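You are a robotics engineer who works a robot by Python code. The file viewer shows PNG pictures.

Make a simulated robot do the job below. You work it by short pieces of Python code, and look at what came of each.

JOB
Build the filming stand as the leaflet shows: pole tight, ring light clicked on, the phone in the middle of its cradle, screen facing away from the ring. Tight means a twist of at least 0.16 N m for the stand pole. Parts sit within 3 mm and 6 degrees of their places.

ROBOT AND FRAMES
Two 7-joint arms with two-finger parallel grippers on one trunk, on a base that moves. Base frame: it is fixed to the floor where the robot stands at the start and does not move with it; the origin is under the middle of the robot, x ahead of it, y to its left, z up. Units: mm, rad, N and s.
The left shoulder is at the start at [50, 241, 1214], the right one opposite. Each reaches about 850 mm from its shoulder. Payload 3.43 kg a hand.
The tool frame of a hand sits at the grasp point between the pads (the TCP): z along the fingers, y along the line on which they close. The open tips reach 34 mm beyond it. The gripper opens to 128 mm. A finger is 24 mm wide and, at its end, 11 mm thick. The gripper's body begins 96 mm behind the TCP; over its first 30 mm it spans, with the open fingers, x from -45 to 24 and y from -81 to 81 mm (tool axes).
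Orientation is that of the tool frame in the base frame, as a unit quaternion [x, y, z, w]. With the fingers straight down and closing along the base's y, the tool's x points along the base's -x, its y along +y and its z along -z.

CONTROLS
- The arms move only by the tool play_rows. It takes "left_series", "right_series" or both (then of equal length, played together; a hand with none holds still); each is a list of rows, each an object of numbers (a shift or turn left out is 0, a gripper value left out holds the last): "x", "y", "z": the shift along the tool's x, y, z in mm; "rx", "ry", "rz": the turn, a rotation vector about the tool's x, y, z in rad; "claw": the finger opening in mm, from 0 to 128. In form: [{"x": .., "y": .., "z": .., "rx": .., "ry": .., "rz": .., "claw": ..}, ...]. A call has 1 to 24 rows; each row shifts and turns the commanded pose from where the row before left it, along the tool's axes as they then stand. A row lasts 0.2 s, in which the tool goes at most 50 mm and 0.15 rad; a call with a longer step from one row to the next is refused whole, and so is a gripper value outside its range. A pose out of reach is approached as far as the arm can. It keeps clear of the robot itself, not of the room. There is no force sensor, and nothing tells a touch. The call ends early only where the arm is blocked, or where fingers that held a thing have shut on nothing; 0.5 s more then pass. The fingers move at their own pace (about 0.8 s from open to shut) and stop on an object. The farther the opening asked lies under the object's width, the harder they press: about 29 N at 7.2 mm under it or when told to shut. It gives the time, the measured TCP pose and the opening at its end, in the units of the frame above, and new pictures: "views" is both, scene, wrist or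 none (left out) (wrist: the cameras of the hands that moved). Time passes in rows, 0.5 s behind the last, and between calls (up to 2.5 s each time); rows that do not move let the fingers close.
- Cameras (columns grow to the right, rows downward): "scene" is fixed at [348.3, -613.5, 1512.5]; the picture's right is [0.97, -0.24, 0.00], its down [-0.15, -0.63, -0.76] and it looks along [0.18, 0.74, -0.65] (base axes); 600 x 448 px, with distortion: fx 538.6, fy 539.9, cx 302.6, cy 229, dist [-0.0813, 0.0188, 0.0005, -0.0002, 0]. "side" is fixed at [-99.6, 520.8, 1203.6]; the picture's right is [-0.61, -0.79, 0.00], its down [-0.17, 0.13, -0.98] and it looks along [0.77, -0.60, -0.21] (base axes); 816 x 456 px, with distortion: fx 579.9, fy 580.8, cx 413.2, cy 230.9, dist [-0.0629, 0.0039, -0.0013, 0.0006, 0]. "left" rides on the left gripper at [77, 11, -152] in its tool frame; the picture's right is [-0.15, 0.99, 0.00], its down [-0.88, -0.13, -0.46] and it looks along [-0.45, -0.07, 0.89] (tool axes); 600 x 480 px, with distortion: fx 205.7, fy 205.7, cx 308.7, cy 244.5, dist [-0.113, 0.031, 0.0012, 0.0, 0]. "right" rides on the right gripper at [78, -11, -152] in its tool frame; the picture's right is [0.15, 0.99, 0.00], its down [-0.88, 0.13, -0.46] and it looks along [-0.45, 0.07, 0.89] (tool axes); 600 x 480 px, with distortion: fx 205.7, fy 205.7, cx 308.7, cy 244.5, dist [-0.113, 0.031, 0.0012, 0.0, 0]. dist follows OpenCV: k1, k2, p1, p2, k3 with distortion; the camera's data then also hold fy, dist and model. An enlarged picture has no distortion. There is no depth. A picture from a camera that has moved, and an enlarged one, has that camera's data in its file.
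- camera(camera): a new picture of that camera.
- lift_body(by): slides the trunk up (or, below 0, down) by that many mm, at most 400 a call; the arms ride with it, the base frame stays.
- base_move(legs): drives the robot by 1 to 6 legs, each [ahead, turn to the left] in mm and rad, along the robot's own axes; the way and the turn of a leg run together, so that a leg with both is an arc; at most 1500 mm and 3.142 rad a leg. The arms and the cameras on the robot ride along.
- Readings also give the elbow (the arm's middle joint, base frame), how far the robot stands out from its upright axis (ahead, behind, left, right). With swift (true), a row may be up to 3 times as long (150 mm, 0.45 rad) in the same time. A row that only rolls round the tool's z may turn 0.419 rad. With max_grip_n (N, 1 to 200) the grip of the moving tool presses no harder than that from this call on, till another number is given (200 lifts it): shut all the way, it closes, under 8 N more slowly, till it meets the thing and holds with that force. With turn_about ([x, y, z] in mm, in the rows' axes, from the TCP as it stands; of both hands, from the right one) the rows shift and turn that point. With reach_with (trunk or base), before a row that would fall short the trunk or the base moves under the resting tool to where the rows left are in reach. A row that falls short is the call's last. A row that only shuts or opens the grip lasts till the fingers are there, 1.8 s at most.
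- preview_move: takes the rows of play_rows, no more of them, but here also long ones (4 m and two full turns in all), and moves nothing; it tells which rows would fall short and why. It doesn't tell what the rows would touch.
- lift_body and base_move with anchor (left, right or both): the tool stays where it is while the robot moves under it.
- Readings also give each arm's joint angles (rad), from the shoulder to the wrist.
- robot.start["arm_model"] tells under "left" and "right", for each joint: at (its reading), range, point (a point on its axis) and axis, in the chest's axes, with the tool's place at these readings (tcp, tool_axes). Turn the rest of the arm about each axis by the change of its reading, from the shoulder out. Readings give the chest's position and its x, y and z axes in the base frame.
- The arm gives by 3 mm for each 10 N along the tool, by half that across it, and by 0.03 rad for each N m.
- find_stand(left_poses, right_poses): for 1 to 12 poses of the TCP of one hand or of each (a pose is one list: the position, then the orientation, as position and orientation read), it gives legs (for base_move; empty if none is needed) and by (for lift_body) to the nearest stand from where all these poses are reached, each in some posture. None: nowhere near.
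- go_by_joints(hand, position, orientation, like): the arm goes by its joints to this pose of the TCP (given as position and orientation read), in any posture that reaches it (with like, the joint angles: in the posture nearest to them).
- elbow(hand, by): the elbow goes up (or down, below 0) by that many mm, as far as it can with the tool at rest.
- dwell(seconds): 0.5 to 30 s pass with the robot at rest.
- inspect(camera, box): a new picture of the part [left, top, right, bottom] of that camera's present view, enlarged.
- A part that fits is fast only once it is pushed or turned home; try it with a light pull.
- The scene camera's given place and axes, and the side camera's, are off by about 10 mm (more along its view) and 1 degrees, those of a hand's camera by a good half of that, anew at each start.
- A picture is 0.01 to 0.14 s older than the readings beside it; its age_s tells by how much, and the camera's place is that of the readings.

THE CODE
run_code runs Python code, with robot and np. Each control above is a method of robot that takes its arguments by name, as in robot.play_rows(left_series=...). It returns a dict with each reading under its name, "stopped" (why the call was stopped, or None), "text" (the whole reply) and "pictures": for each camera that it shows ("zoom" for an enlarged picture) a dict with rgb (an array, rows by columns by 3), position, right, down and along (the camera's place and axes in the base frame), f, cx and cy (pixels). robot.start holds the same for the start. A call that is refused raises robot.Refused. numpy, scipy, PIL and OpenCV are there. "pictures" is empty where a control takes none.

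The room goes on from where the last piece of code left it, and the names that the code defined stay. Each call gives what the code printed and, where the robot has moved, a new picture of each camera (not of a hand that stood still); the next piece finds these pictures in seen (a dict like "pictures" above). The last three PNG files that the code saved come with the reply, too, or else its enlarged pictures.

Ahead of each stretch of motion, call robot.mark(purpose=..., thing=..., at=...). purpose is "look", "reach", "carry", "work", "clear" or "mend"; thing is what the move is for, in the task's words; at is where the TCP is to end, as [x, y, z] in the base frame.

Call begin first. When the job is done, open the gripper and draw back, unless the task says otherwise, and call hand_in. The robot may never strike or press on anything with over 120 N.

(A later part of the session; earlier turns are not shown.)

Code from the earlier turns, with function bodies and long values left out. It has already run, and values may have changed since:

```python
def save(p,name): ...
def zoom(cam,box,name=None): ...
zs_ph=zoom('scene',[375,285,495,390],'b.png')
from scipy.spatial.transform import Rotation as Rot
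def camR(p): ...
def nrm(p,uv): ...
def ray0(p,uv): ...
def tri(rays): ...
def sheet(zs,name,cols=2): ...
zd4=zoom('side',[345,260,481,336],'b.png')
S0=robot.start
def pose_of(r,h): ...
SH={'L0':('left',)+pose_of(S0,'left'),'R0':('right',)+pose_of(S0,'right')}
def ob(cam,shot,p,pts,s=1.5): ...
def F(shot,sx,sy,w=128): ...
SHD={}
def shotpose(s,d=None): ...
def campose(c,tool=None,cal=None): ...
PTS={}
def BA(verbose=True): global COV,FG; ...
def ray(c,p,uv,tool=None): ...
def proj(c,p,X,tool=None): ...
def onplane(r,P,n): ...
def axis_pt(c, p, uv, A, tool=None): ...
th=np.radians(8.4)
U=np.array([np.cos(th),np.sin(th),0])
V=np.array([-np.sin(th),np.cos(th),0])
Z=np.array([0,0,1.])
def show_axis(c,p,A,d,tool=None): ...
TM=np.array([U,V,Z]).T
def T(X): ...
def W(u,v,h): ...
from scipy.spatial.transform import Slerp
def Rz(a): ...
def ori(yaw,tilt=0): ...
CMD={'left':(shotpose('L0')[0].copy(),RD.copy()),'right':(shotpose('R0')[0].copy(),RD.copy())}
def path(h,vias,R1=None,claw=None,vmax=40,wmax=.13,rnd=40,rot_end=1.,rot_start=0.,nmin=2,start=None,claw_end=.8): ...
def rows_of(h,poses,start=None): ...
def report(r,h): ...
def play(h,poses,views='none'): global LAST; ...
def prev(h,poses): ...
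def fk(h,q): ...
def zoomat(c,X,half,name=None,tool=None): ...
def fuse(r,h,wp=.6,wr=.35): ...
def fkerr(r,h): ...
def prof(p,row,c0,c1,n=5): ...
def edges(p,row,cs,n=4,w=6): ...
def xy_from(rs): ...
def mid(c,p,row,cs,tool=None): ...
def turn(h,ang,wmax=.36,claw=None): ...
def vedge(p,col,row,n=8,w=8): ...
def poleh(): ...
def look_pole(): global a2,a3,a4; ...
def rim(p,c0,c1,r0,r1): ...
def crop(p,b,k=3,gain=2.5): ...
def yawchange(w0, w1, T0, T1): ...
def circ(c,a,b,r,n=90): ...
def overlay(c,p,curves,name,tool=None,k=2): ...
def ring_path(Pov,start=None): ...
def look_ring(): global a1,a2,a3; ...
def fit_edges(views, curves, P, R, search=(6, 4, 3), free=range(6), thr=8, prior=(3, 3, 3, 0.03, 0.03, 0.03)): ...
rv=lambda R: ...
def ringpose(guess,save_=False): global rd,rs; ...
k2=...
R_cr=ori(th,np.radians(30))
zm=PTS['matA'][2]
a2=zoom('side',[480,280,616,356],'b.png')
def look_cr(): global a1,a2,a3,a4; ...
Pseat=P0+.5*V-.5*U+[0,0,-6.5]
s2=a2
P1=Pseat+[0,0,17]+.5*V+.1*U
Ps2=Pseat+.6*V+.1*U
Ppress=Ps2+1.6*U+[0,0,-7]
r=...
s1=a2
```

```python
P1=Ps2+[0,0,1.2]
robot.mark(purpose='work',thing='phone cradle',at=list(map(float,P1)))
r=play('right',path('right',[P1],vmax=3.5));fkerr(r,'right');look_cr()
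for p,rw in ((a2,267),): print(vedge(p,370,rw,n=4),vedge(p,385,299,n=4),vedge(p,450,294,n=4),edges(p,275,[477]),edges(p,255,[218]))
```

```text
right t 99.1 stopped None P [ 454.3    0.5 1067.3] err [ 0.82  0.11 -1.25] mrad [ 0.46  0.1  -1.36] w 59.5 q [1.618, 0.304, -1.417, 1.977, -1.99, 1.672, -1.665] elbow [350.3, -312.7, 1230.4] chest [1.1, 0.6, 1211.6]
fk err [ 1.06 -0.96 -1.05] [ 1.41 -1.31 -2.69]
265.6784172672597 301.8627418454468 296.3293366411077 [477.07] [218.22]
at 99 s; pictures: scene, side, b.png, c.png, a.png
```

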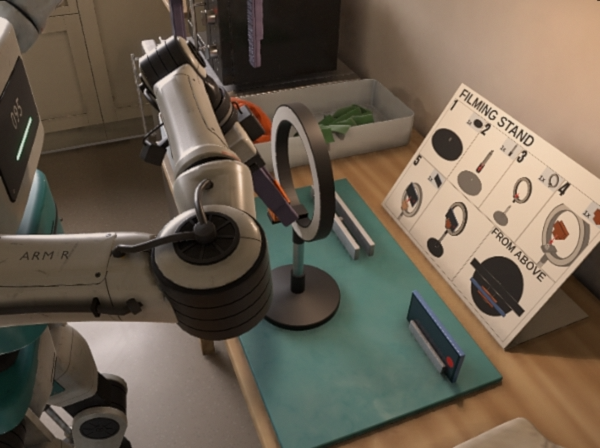

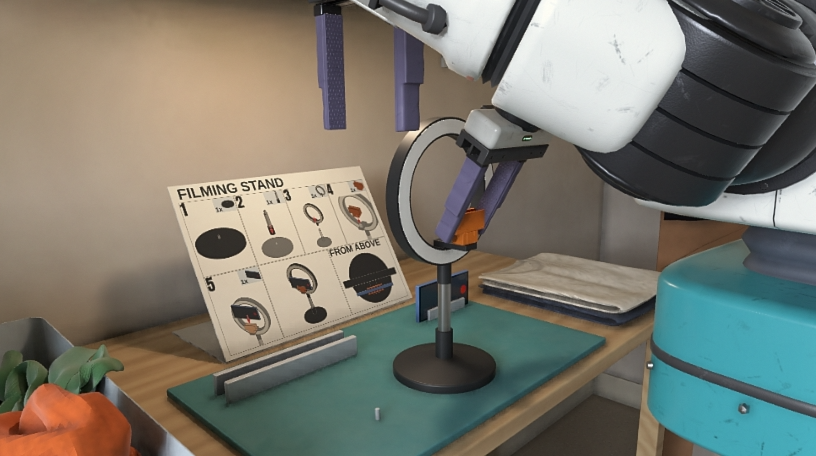

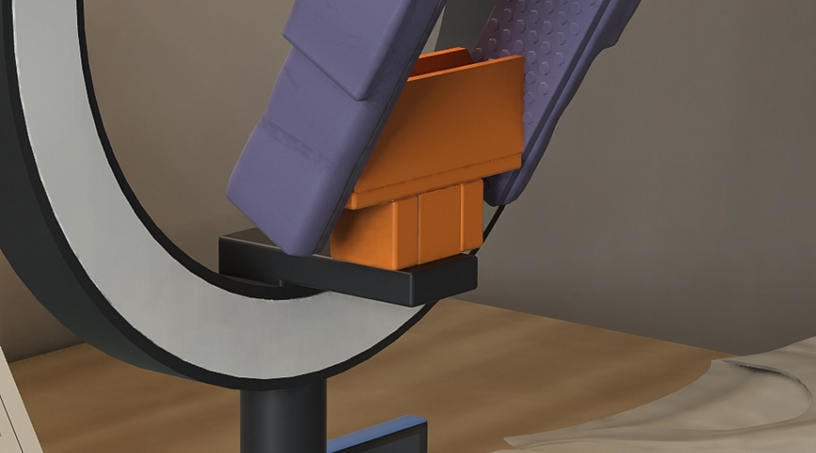

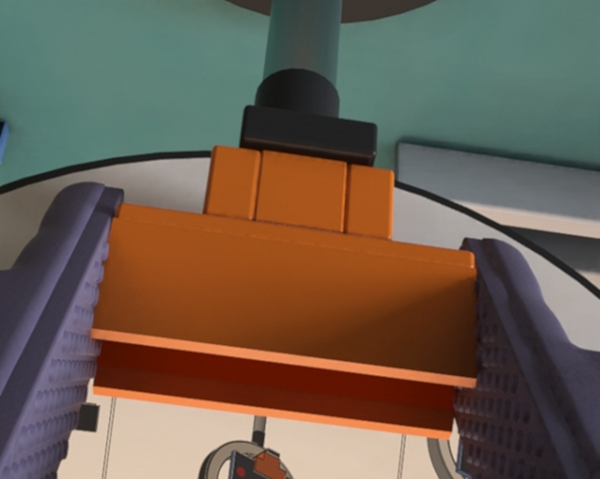

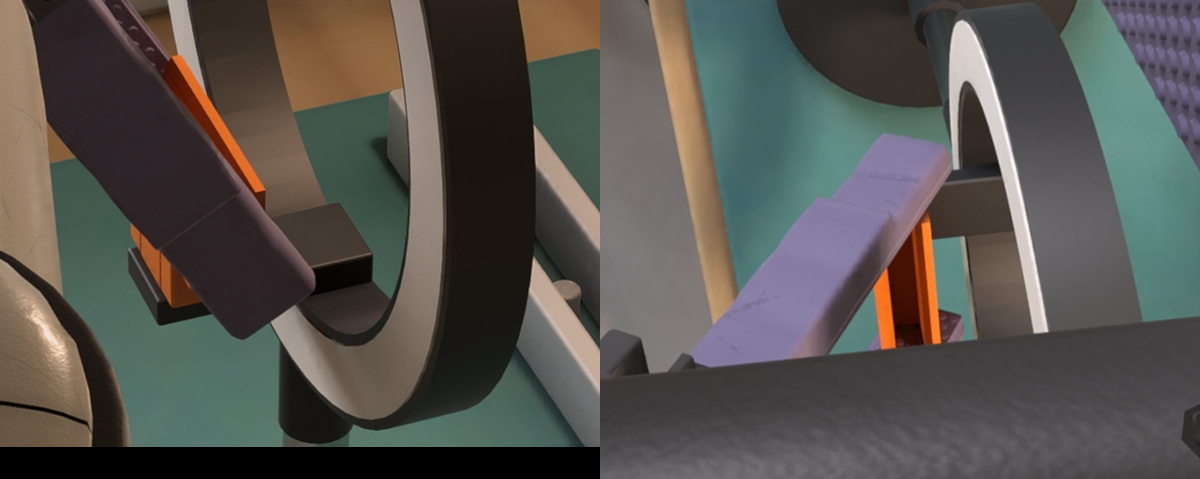

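```python
def boxpts(x,y,z,st=6):
    g=[np.linspace(a,b,max(2,int((b-a)/st)+1)) for a,b in (x,y,z)];return np.stack(np.meshgrid(*g),-1).reshape(-1,3)
def handpts(w,cy=-11):
    h=w/2
    return np.vstack([boxpts((-12,12),(h,h+11),(-10,34),3),boxpts((-12,12),(-h-11,-h),(-10,34),3),boxpts((-12,12),(h,h+16.5),(-96,-10)),boxpts((-12,12),(-h-16.5,-h),(-96,-10)),boxpts((-45,24),(-81,81),(-150,-96),10),boxpts((55,100),(cy-22,cy+22),(-178,-132),10)])
def dbox(X,lo,hi): return np.linalg.norm(np.maximum(0,np.maximum(np.array(lo)-X,X-np.array(hi))),axis=1).min()
def clear(P,R,pts):
    X=T(pts@R.T+P);rr=np.hypot(X[:,1]+66.2,X[:,2]-261.7)
    ring=np.hypot(np.maximum(0,np.abs(X[:,0]-492.4)-10.4),np.maximum(0,np.abs(rr-87.7)-12)).min()
    return np.round([ring,dbox(X,(447,-96.5,187),(466.2,-36,238.4)),dbox(X,(646.5,-317,0),(656,-176,70))],1)
R_ph=ori(th-np.pi/2);Cph=(PTS['phL']+PTS['phR'])/2;Pphg=np.r_[Cph[:2],zm+74];print(T(Pphg),T(Ps2))
Pd=Ps2+[0,0,-.3]
pl=path('right',[Pd-62*R_cr[:,2],W(420,-262,295),Pphg+[0,0,95],Pphg+[0,0,42]],R_ph,start=(Pd,R_cr),vmax=40,rnd=50,rot_start=.15,rot_end=.85)
pl=[(p,R,40 if T(p)[1]<-110 else None) for p,R,_ in pl]
for p,R,c in pl: print(T(p).round(),clear(p,R,handpts(80 if T(p)[1]>-250 else 40)))
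Pend=W(456.6,-66,216+74)
pv=prev('right',pl);prev('right',[(pl[-1][0],R_ph,None),(Pphg,R_ph,None),(Pphg+[0,0,60],R_ph,None),(W(430,-260,325),R_ph,None),(W(430,-66,335),R_ph,None),(Pend+[0,0,35],R_ph,None),(Pend,R_ph,None)]);
```

```text
[ 651.24 -246.62   74.  ] [448.67 -65.86 236.14]
[446. -66. 240.] [ 11.2   9.4 234.4]
[441. -66. 249.] [ 18.8   9.4 243.9]
[433. -66. 263.] [ 29.2   9.4 258.4]
[424. -73. 280.] [ 35.5  13.6 274.8]
[419. -97. 289.] [ 35.9  24.1 281.5]
[ 418. -126.  291.] [ 41.6  24.6 284.4]
[ 419. -154.  292.] [ 36.1  24.9 283. ]
[ 419. -183.  293.] [ 21.6  43.5 275.7]
[ 419. -211.  294.] [ 19.5  71.1 271.2]
[ 424. -239.  292.] [ 38.4  99.6 264. ]
[ 443. -257.  282.] [ 62.3 133.2 249.2]
[ 468. -259.  269.] [ 51.2 135.8 221.9]
[ 493. -257.  255.] [ 52.6 140.3 195.2]
[ 518. -255.  242.] [ 34.1 130.2 169.2]
[ 543. -254.  228.] [ 18.4 123.8 144.4]
[ 568. -252.  214.] [ 17.2 120.  121.2]
[ 593. -250.  201.] [ 39.9 129.3 100.1]
[ 617. -249.  187.] [ 69.5 149.8  83.2]
[ 636. -248.  172.] [ 78.1 158.1  71.4]
[ 648. -247.  156.] [ 85.9 162.3  61.4]
[ 651. -247.  141.] [ 88.1 163.5  50.9]
[ 651. -247.  128.] [ 88.2 161.6  42.9]
[ 651. -247.  120.] [ 88.1 160.7  38.8]
[ 651. -247.  116.] [ 88.2 160.4  37.2]
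right hand would fall short: row 10, 11, 12 (row 10: the arm is stretched; short by 31.0 mm and 0.017 rad; no clear posture reaches the last pose from here; it does with the base 100.0 mm ahead and 0.0 to the left; it does with the tool turned by [0.419, -0.314, 0.0] rad about the base axes; with reach_with the robot looks for a place from which the rows are in reach)
right hand would fall short: row 1, 2, 3 (row 1: the arm is stretched; short by 27.0 mm and 0.14 rad; another posture of the arm reaches the last pose; with reach_with the robot looks for a place from which the rows are in reach)
at 99 s; pictures: scene, side
```

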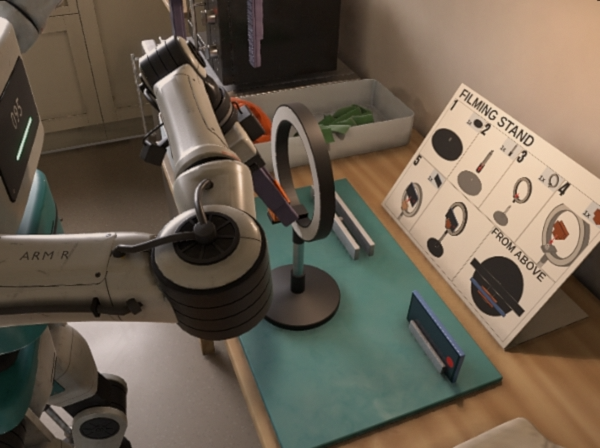

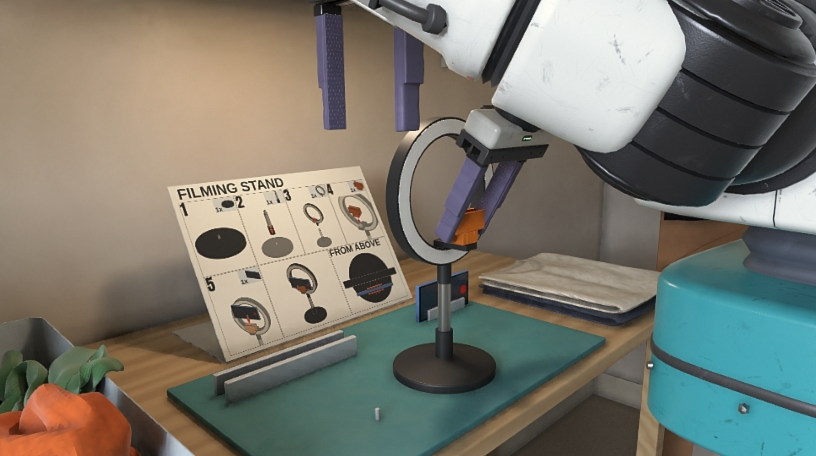

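```python
Rmid=Slerp([0,1],Rot.from_matrix([R_cr,R_ph]))(.55).as_matrix()
Pmid=W(412,-255,290)
pl=path('right',[Pd-62*R_cr[:,2],Pmid],Rmid,start=(Pd,R_cr),vmax=36,rnd=50,rot_start=.2)
pl=[(p,R,40 if T(p)[1]<-130 else None) for p,R,_ in pl]
for p,R,c in pl: print(T(p).round(),clear(p,R,handpts(80)))
pl=[(Pd,R_cr,None),(Pd,R_cr,80)]+pl
pv=prev('right',pl)
qq=list(map(float,Rot.from_matrix(R_ph).as_quat()))
print(robot.find_stand(right_poses=[list(map(float,p))+qq for p in (Pphg,Pphg+[0,0,90],Pend,Pend+[0,0,45])])['text'])
if 'every row is in reach' in pv['text']:
    robot.mark(purpose='clear',thing='phone cradle',at=list(map(float,Pmid)))
    r=play('right',pl);fkerr(r,'right');print(r['robot x, y, heading'])
    m1=zoom('scene',[236,160,336,235],'a.png');m2=zoom('side',[397,185,533,261],'b.png');m3=zoomat('left',W(456,-66,205),50,'c.png',CMD['left'])
```

```text
[445. -66. 242.] [ 12.6   9.4 236. ]
[437. -66. 256.] [ 24.1   9.4 251. ]
[425. -71. 277.] [ 35.6  11.4 272.5]
[418. -92. 287.] [ 42.7  21.4 284.4]
[ 416. -117.  290.] [ 49.6  22.9 288.2]
[ 415. -142.  290.] [ 42.3  22.1 283.5]
[ 415. -167.  290.] [ 25.3  31.2 275.7]
[ 414. -192.  290.] [ 20.   54.4 270.4]
[ 413. -217.  290.] [ 29.8  80.8 268.2]
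[ 413. -237.  290.] [ 44.8 102.1 267.1]
[ 412. -249.  290.] [ 54.6 115.9 266.4]
[ 412. -255.  290.] [ 59.5 122.1 266.2]
every row is in reach
legs: [[0.0, 0.464], [167.7, 0.0], [0.0, -0.464]]
by: 0.0
right t 102.7 stopped None P [ 445.7 -192.5 1120.1] err [ 0.87 -0.42 -1.11] mrad [ 4.1   1.18 -0.58] w 40.5 q [1.815, 0.778, -1.412, 1.97, -1.532, 1.784, -1.223] elbow [277.5, -444.2, 1273.4] chest [0.5, -0.2, 1214.5]
fk err [ 0.68 -0.47 -1.21] [ 3.17  4.3  -3.32]
[-1.4, -0.6, -0.003]
at 103 s; pictures: scene, right, side, a.png, b.png, c.png
```

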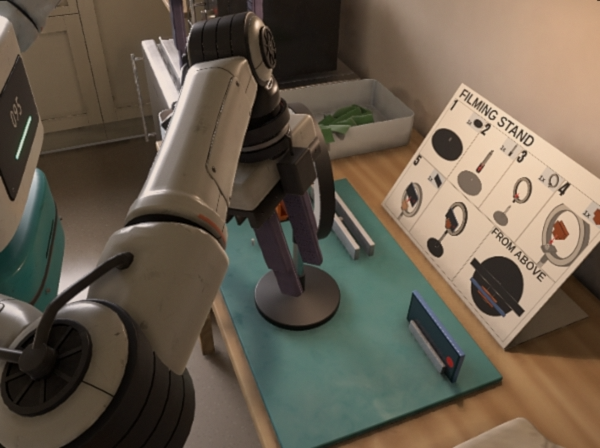

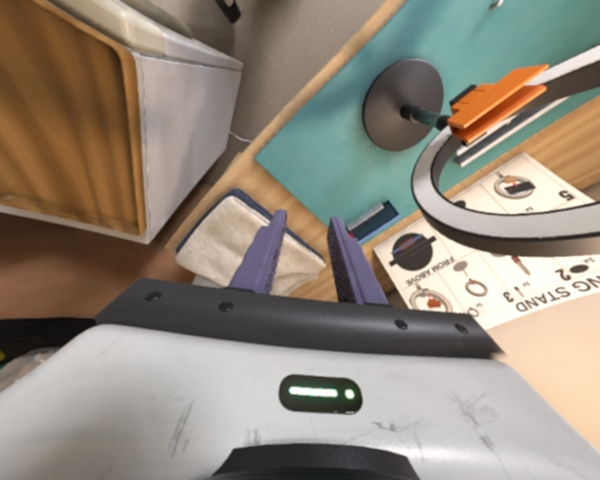

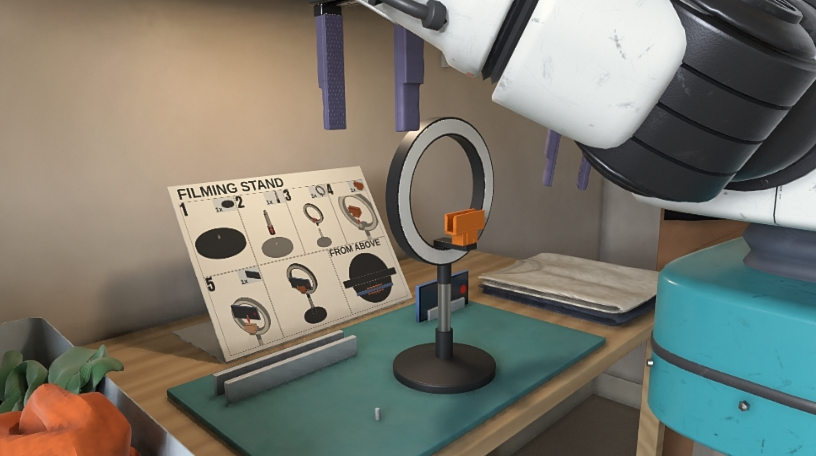

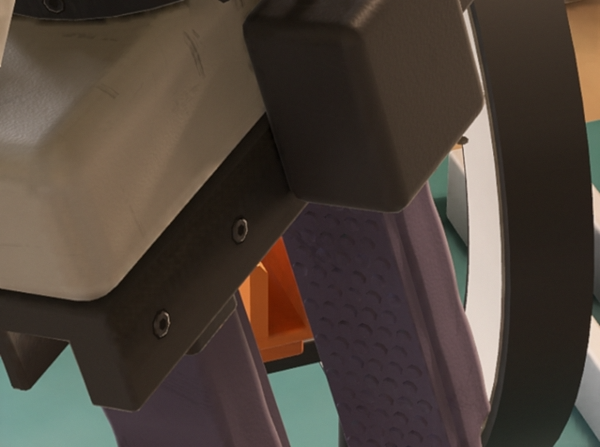

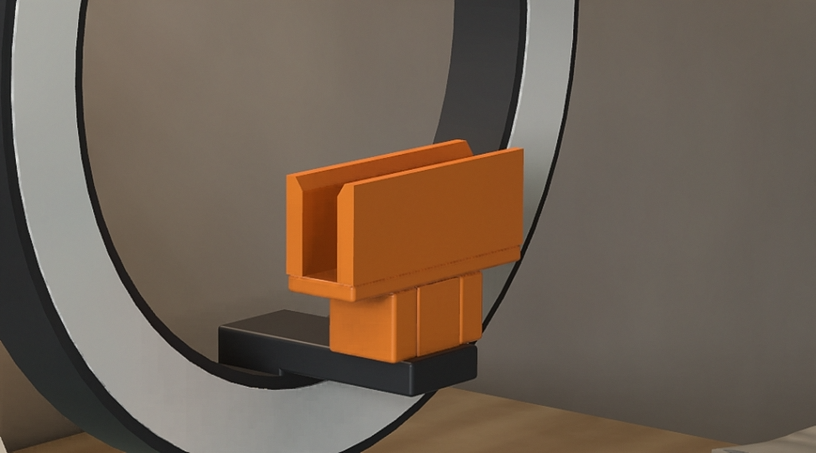

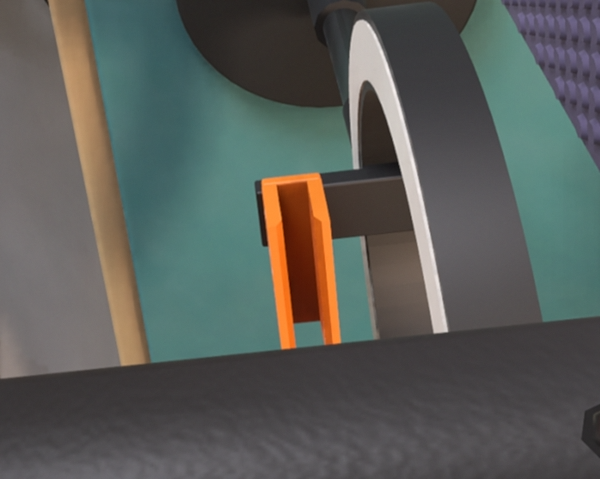

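```python
SH['R3']=('right',)+fuse(r,'right',.85,.8);SH['L6']=('left',)+fuse(r,'left',.85,.8)
m4=zoom('right',[430,45,570,157],'a.png')
for d in (55,70):
    s=np.array([d,0,0]);print(d)
    prev('right',[(p-s,R_ph,None) for p in (W(560,-262,240),Pphg+[0,0,90],Pphg+[0,0,42],Pphg,Pphg+[0,0,50],W(540,-265,220),W(430,-265,325),W(430,-160,335),W(430,-66,335),Pend+[0,0,35],Pend,Pend+[0,0,50],W(400,-100,350))])
print(r['stands out'])
p=robot.camera(camera='left')['pictures']['left'];LT=shotpose('L6')
print('wheel',onplane(ray('left',p,(252,157),LT),[0,0,60],Z),onplane(ray('left',p,(258,215),LT),[0,0,60],Z))
print('trunk front',xy_from([ray('side',S0['pictures']['side'],(648,380)),ray('scene',S0['pictures']['scene'],(64,240))])[0])
zoom('left',[60,80,330,320],'b.png');
```

```text
55
every row is in reach
70
every row is in reach
[482.0, 280.0, 487.0, 507.0]
wheel [ 66.57 173.52  60.  ] [  67.79 -194.58   60.  ]
trunk front [119.41 122.53]
at 103 s; pictures: scene, side, a.png, b.png
```

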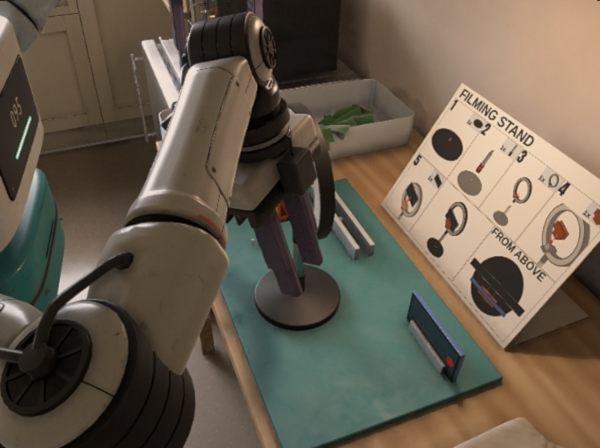

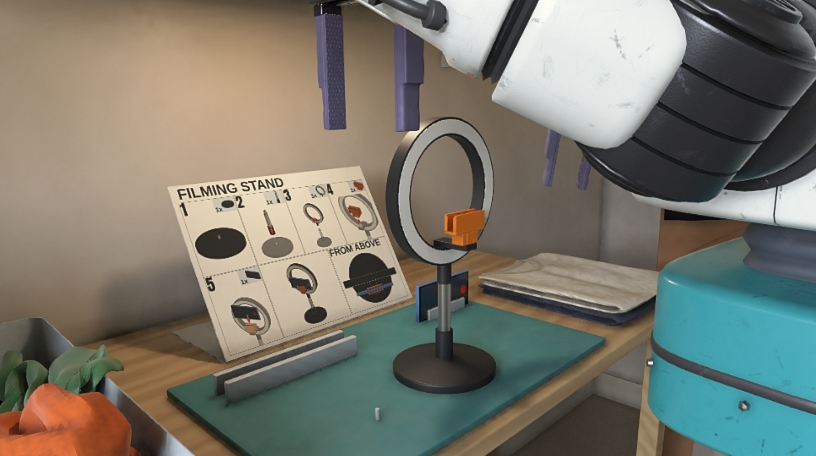

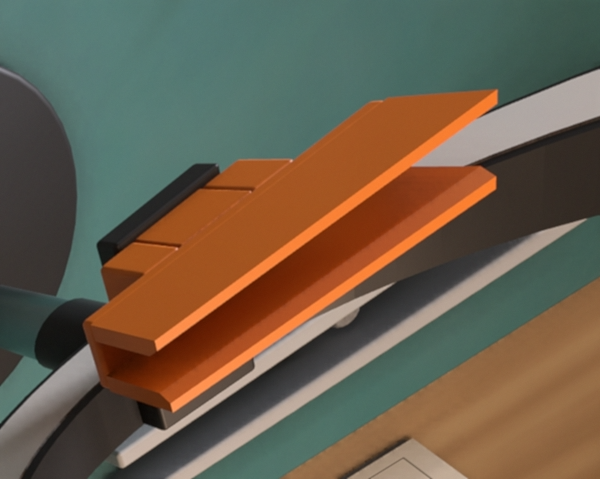

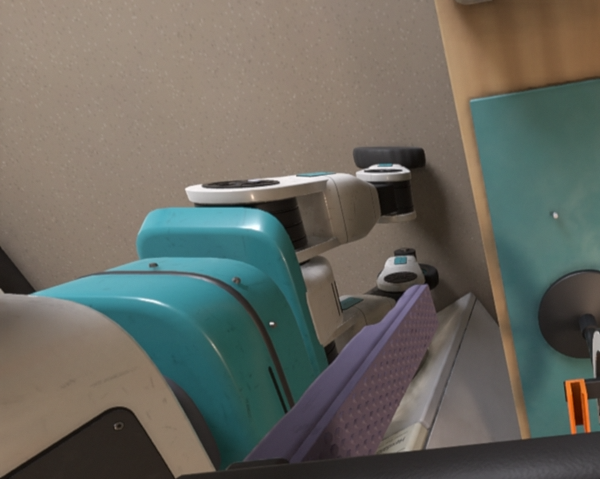

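```python
ob('right','R3',m4,{'d_nr':(155,339),'d_nl':(498,89),'d_fr':(173,412),'d_fl':(497,189)})
ob('side',None,m2,{'d_nr':(524,149.5),'d_nl':(353.5,184),'d_fr':(457,139),'d_fl':(286,174)})
ob('left','L6',m3,{'d_nl':(268,226),'d_fl':(331,220)})
BA(False);zm=PTS['matA'][2]
for n in ('d_nr','d_nl','d_fr','d_fl'): print(n,T(PTS[n]))
DC=np.mean([PTS[n] for n in ('d_nr','d_nl','d_fr','d_fl')],axis=0);print(T(DC),SHD['R3'],SHD['L6'])
cl=[clear(CMD[h][0]+[s,0,0],CMD[h][1],handpts(w,cy)) for s in (30,65) for h,w,cy in (('right',40,-11),('left',100,11))];print(cl)
r_before=r
if np.min(cl)>25:
    robot.mark(purpose='reach',thing='phone',at=list(map(float,Pphg)))
    r=robot.base_move(legs=[[60,0]]);print(r['text'])
```

```text
d_nr [446.64 -96.25 237.2 ]
d_nl [446.88 -36.35 237.53]
d_fr [465.88 -96.42 237.42]
d_fl [466.03 -36.36 237.65]
[456.36 -66.34 237.45] [-0.18  0.17  0.07  0.    0.    0.  ] [ 0.16 -0.29  0.24 -0.   -0.    0.  ]
[array([ 68.3, 138.8, 254.8]), array([ 94.4, 184.4, 416.7]), array([ 69.5, 147.8, 233.7]), array([ 96.3, 177. , 404.2])]
t: 104.0
left_position: [469.4, 184.5, 1215.8]
left_orientation: [0.653, 0.757, 0.0, 0.0]
left_width: 99.6
left_joint angles: [2.18, 0.698, -1.602, 1.693, 2.091, -1.857, -0.358]
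left_elbow: [314.9, 425.0, 1353.5]
right_position: [505.5, -191.1, 1120.7]
right_orientation: [0.355, 0.926, 0.01, 0.126]
right_width: 40.5
right_joint angles: [1.817, 0.775, -1.412, 1.97, -1.534, 1.784, -1.223]
right_elbow: [339.2, -439.9, 1275.0]
trunk travel left (down, up): [-385.0, 16.0]
robot x, y, heading: [57.2, 0.0, -0.004]
stands out: [483.0, 280.0, 487.0, 507.0]
chest position: [58.6, 0.3, 1214.0]
chest axes: [[1.0, 0.0, -0.0007], [0.0, 1.0, 0.0], [0.0007, 0.0, 1.0]]
at 104 s; pictures: scene, right, left, side
```

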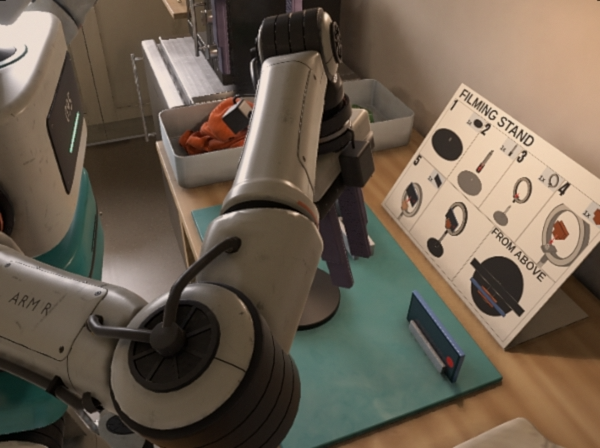

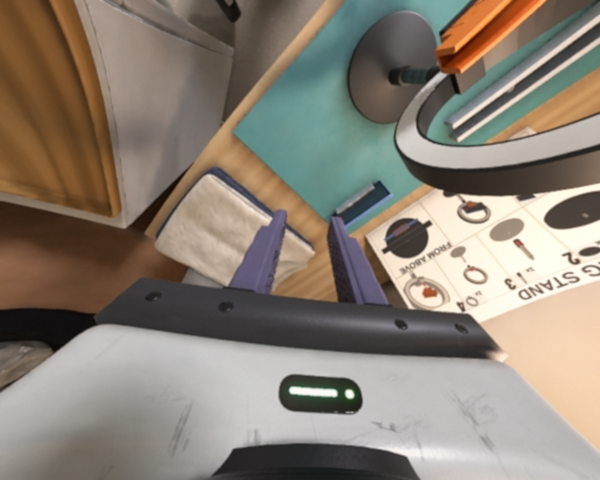

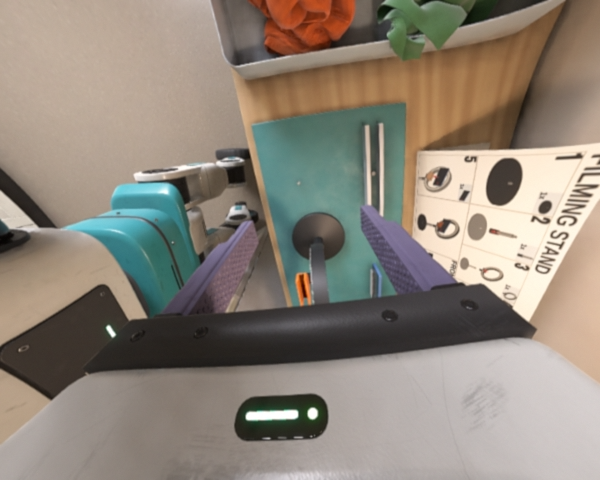

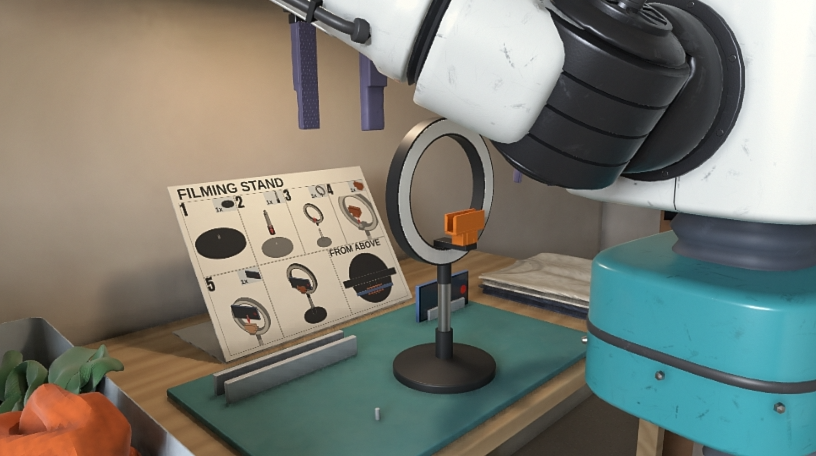

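```python
for h in('left','right'): CMD[h]=(CMD[h][0]+[59.7,.6,0],CMD[h][1])
pl=path('right',[Pphg-12*V+[0,0,100],Pphg+[0,0,42]],R_ph,claw=40,vmax=34,rnd=50,rot_start=.1,rot_end=.85)
cl=np.array([clear(p,R,handpts(40)) for p,R,c in pl]);print(cl.min(0),len(pl))
pv=prev('right',pl)
if 'every row is in reach' in pv['text'] and cl[:,0].min()>18:
    robot.mark(purpose='reach',thing='phone',at=list(map(float,Pphg)))
    r=play('right',pl);fkerr(r,'right')
    a1=zoom('scene',[375,285,495,390],'a.png');a2=zoom('side',[375,245,511,321],'b.png');a3=zoom('right',[225,135,395,271],'c.png')
```

```text
[ 27.1 128.3  19.4] 11
every row is in reach
right t 106.6 stopped None P [ 680.4 -150.1  946.4] err [ 0.12 -1.26 -0.81] mrad [1.31 1.51 4.77] w 40.5 q [1.499, 0.22, -1.529, 0.771, -1.637, 1.541, -1.169] elbow [418.1, -289.6, 1195.0] chest [58.3, 0.3, 1214.1]
fk err [-58.75  -0.59  -1.26] [-0.05  2.57  2.38]
at 107 s; pictures: scene, right, side, a.png, b.png, c.png
```

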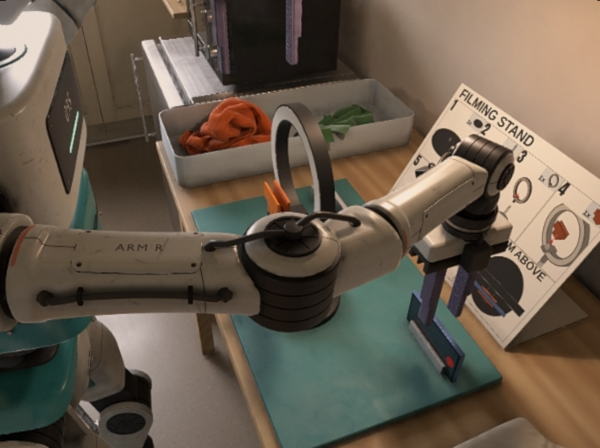

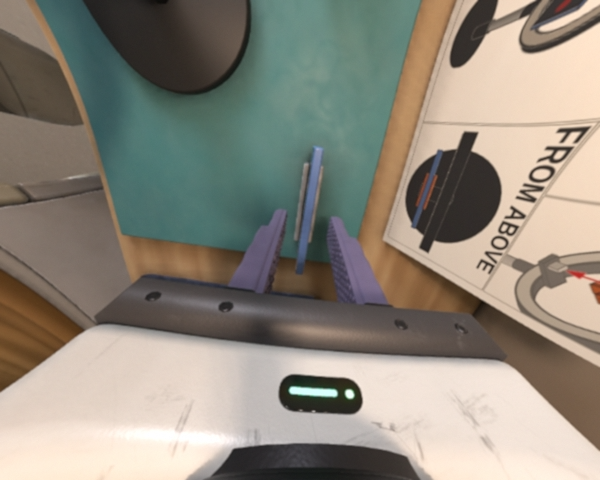

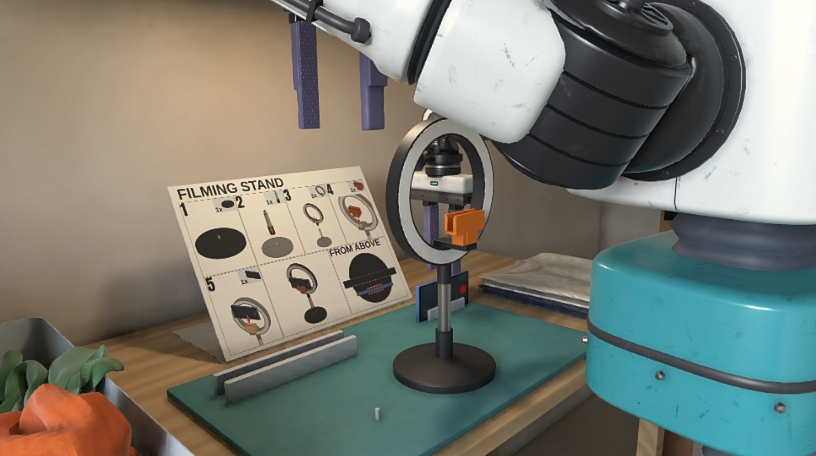

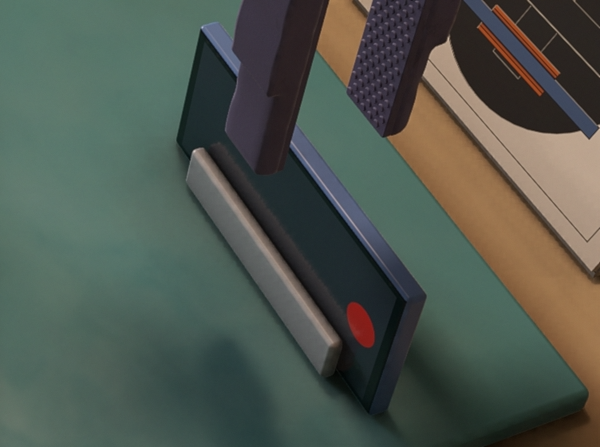

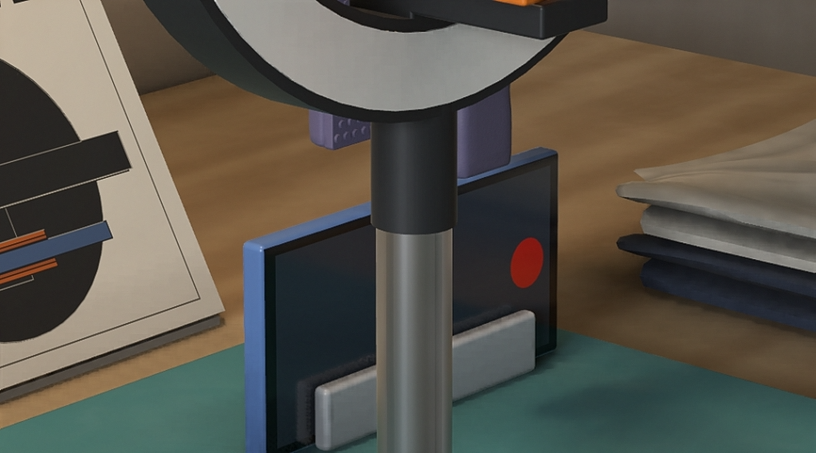

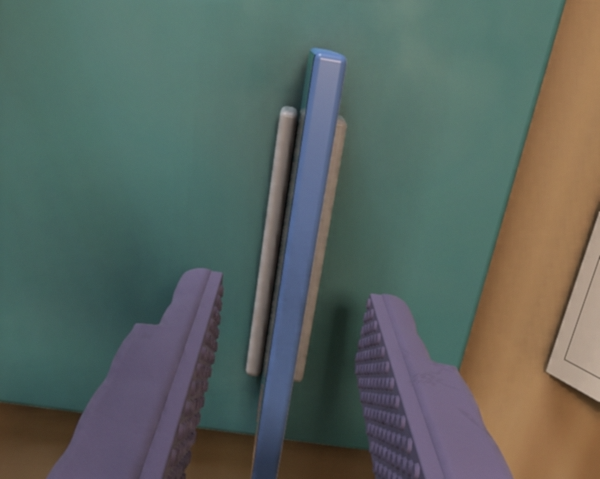

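```python
def fkerr(r,h):
    Pk,Rk,_=fk(h,r[h+'_joint angles']);print('fk err',Pk+[59,0,r['chest position'][2]]-CMD[h][0],Rot.from_matrix(Rk@CMD[h][1].T).as_rotvec()*1000)
SH['R4']=('right',)+fuse(r,'right',.85,.8)
ob('right','R4',a3,{F('R4',1,-1,40):(223,273),F('R4',1,1,40):(369,293),'phL':(330.5,60,2),'lfBR':(564,359)})
ob('scene',None,a1,{F('R4',-1,-1,40):(282,171),F('R4',-1,1,40):(382,138),F('R4',1,1,40):(347,92)})
ob('side',None,a2,{F('R4',1,1,40):(333,150)})
BA(False);zm=PTS['matA'][2];P,R=shotpose('R4');print(SHD['R4'],T(P),T(PTS['phL']),T(PTS['phR']))
ee=[]
for row,cs in ((90,[313,342]),(250,[287,311]),(400,[264,288]),(465,[255,280])):
    ee.append([T(onplane(ray('right',a3,(c,row),(P,R)),W(0,0,69),Z)) for c in edges(a3,row,cs,n=0,w=4)])
print(np.array(ee).reshape(4,6))
def seg(a,b,n=30): return np.linspace(np.array(a,float),np.array(b,float),n)
def boxedges(lo,hi):
    out=[]
    for k in range(3):
        for i in(0,1):
            for j in(0,1):
                a=np.array(lo,float);o=[m for m in range(3) if m!=k];a[o[0]]=(lo,hi)[i][o[0]];a[o[1]]=(lo,hi)[j][o[1]];b=a.copy();b[k]=hi[k];out.append(seg(a,b,max(3,int((hi[k]-lo[k])/3))))
    return out
PH=boxedges((-4.5,-70,0),(4.5,70,70));Cph=(PTS['phL']+PTS['phR'])/2;Cph[2]=zm
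cv_=[c@TM.T+Cph for c in PH]
overlay('right',a3,cv_,'c.png',(P,R));overlay('scene',zs_ph,cv_,'a.png');overlay('side',zd4,cv_,'b.png')
```

```text
[ 0.18  0.24 -0.09  0.   -0.   -0.  ] [ 651.4  -247.48  115.07] [ 651.62 -178.17   68.53] [ 650.67 -315.63   68.36]
[[ 647.24 -186.43   69.    655.18 -185.23   69.  ]
 [ 647.05 -230.18   69.    655.4  -228.93   69.  ]
 [ 646.92 -280.59   69.    655.56 -279.31   69.  ]
 [ 646.4  -306.16   69.    655.38 -304.83   69.  ]]
at 107 s; pictures: c.png, a.png, b.png
```

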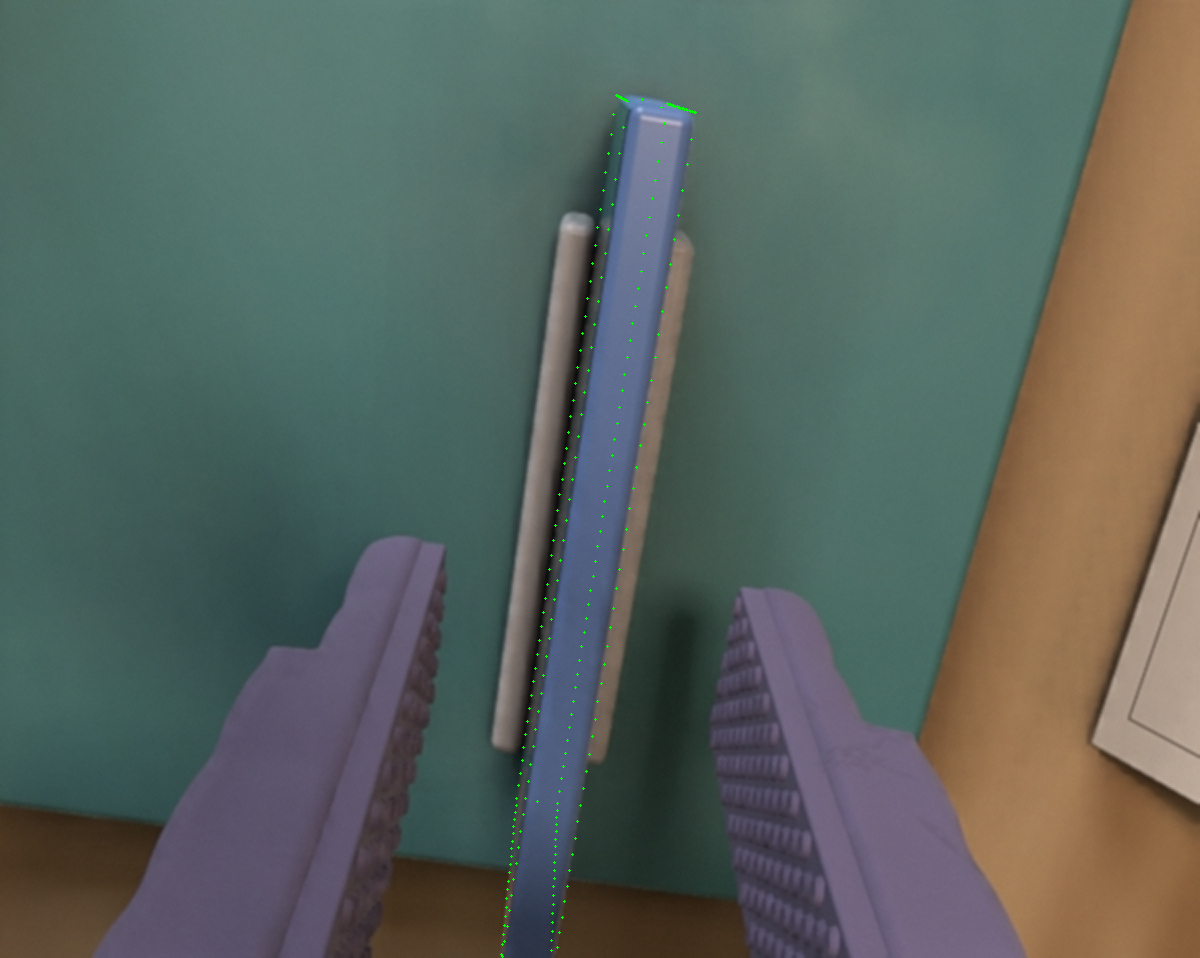

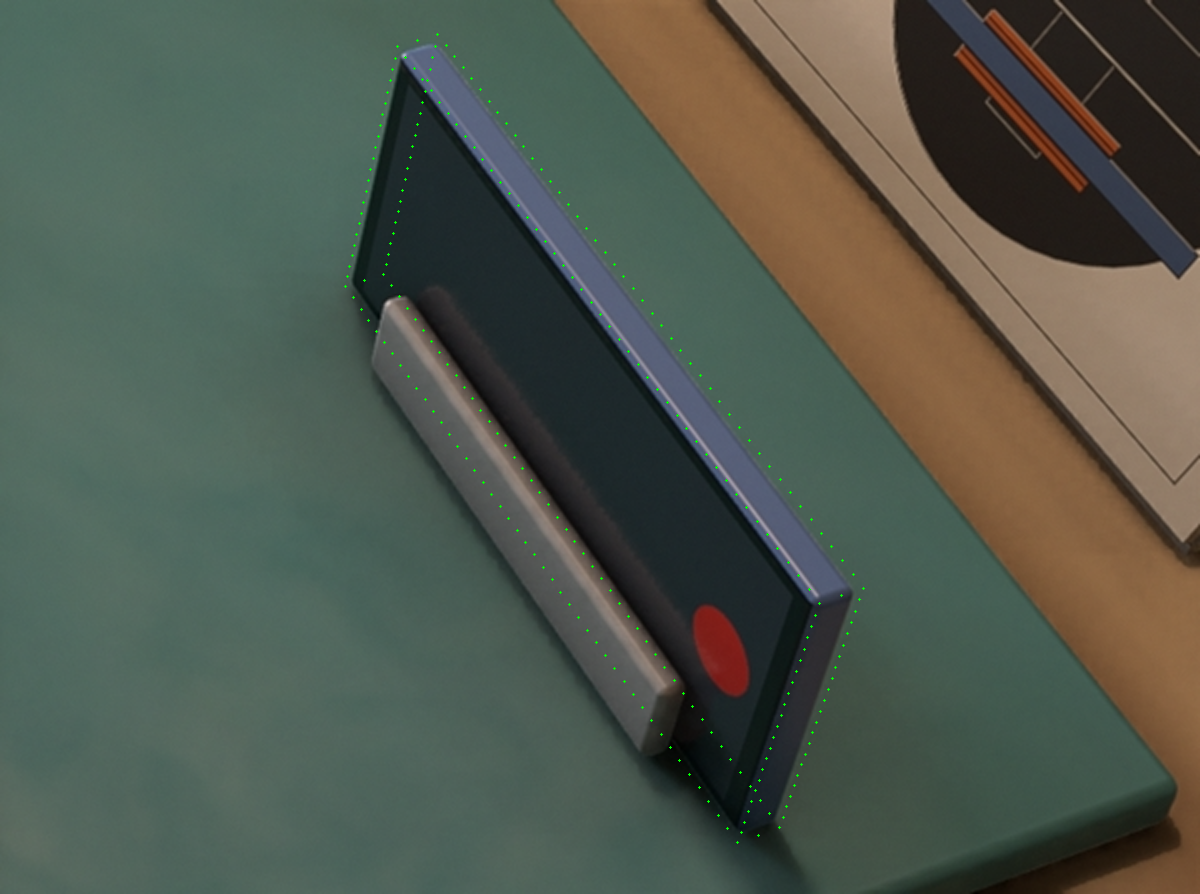

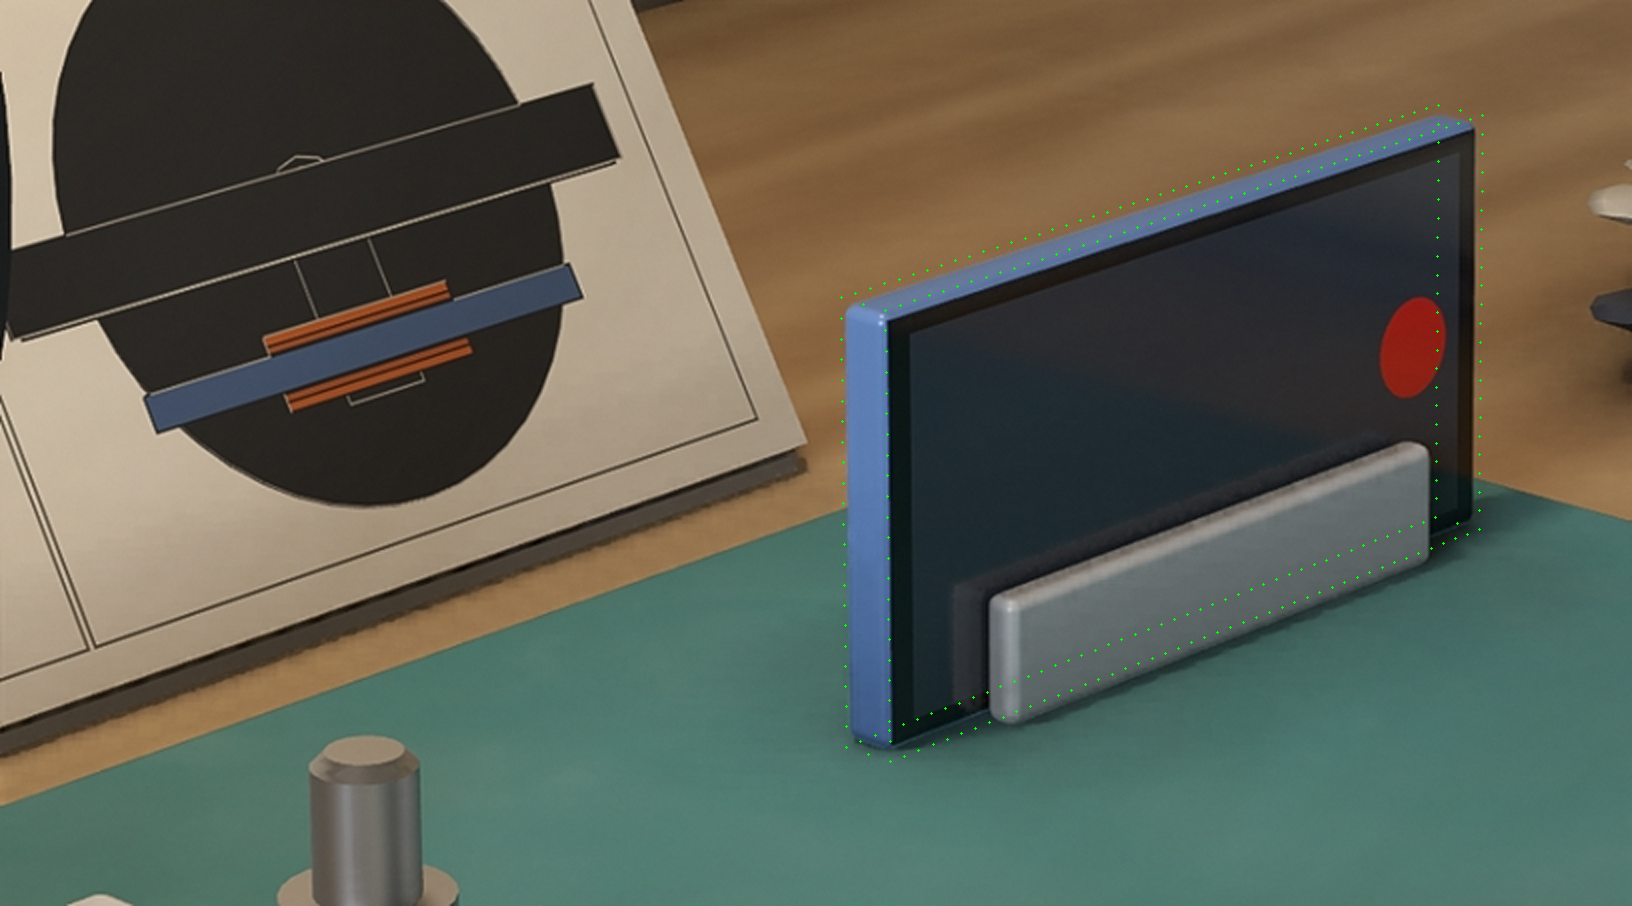

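```python
Pg=CMD['right'][0]+.5*V-.2*U+[0,0,-42]
robot.mark(purpose='reach',thing='phone',at=list(map(float,Pg)))
pl=path('right',[Pg],vmax=18);pl.append((pl[-1][0],pl[-1][1],0))
r=play('right',pl);fkerr(r,'right');TG=fuse(r,'right',.85,.8)
a1=zoom('scene',[375,285,495,390],'a.png');a2=zoom('side',[375,245,511,321],'b.png');a3=zoom('right',[225,135,395,271],'c.png');ph_hand0=a3
off=Pg-Cph;print(T(Pg),off)
Pov=DC+[0,0,6]+off
pl=path('right',[Cph+[0,0,50]+off,W(520,-272,170)+off,W(425,-272,250)+off,W(432,-85,262)+off,Pov+[0,0,14],Pov],vmax=36,rnd=40)
pts=np.vstack([handpts(8.4),boxpts((-70,70),(-4.2,4.2),(5,73),5)])
for p,R,c in pl: print(T(p-off).round(),clear(p,R,pts)[:2])
pv=prev('right',pl)
```

```text
right t 108.6 stopped None P [ 680.5 -149.7  905.6] err [ 0.49 -1.33  0.39] mrad [1.31 1.51 3.46] w 8.5 q [1.435, 0.199, -1.545, 0.73, -1.656, 1.471, -1.187] elbow [413.6, -283.8, 1172.7] chest [58.3, 0.3, 1214.1]
fk err [0.74 0.77 0.06] [2.51 1.47 3.2 ]
[ 651.04 -246.12   73.84] [-0.22  0.76 73.84]
[ 651. -247.    7.] [ 89.6 159.7]
[ 651. -247.   22.] [ 88.2 159.7]
[ 647. -248.   45.] [ 84.9 156.2]
[ 629. -251.   70.] [ 75.3 145.1]
[ 603. -256.   94.] [ 66.7 134.1]
[ 576. -261.  118.] [ 42.6 131.9]
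[ 550. -266.  142.] [ 35. 127.]
[ 524. -270.  166.] [ 39.7 115.8]
[ 496. -272.  190.] [ 35.3 107.8]
[ 469. -272.  213.] [ 36.4 104.7]
[ 442. -269.  236.] [ 48.6 102. ]
[ 427. -243.  251.] [51.5 78.3]
[ 427. -207.  254.] [50.5 45.6]
[ 429. -171.  256.] [38.1 23.9]
[ 430. -135.  259.] [31.3 24.8]
[ 432. -106.  260.] [29.3 25.3]
[439. -83. 261.] [22.9 23.4]
[451. -71. 258.] [10.5 20. ]
[456. -66. 249.] [ 5.  11.6]
[456. -66. 243.] [5.  5.8]
every row is in reach
at 109 s; pictures: scene, right, side, a.png, b.png, c.png
```

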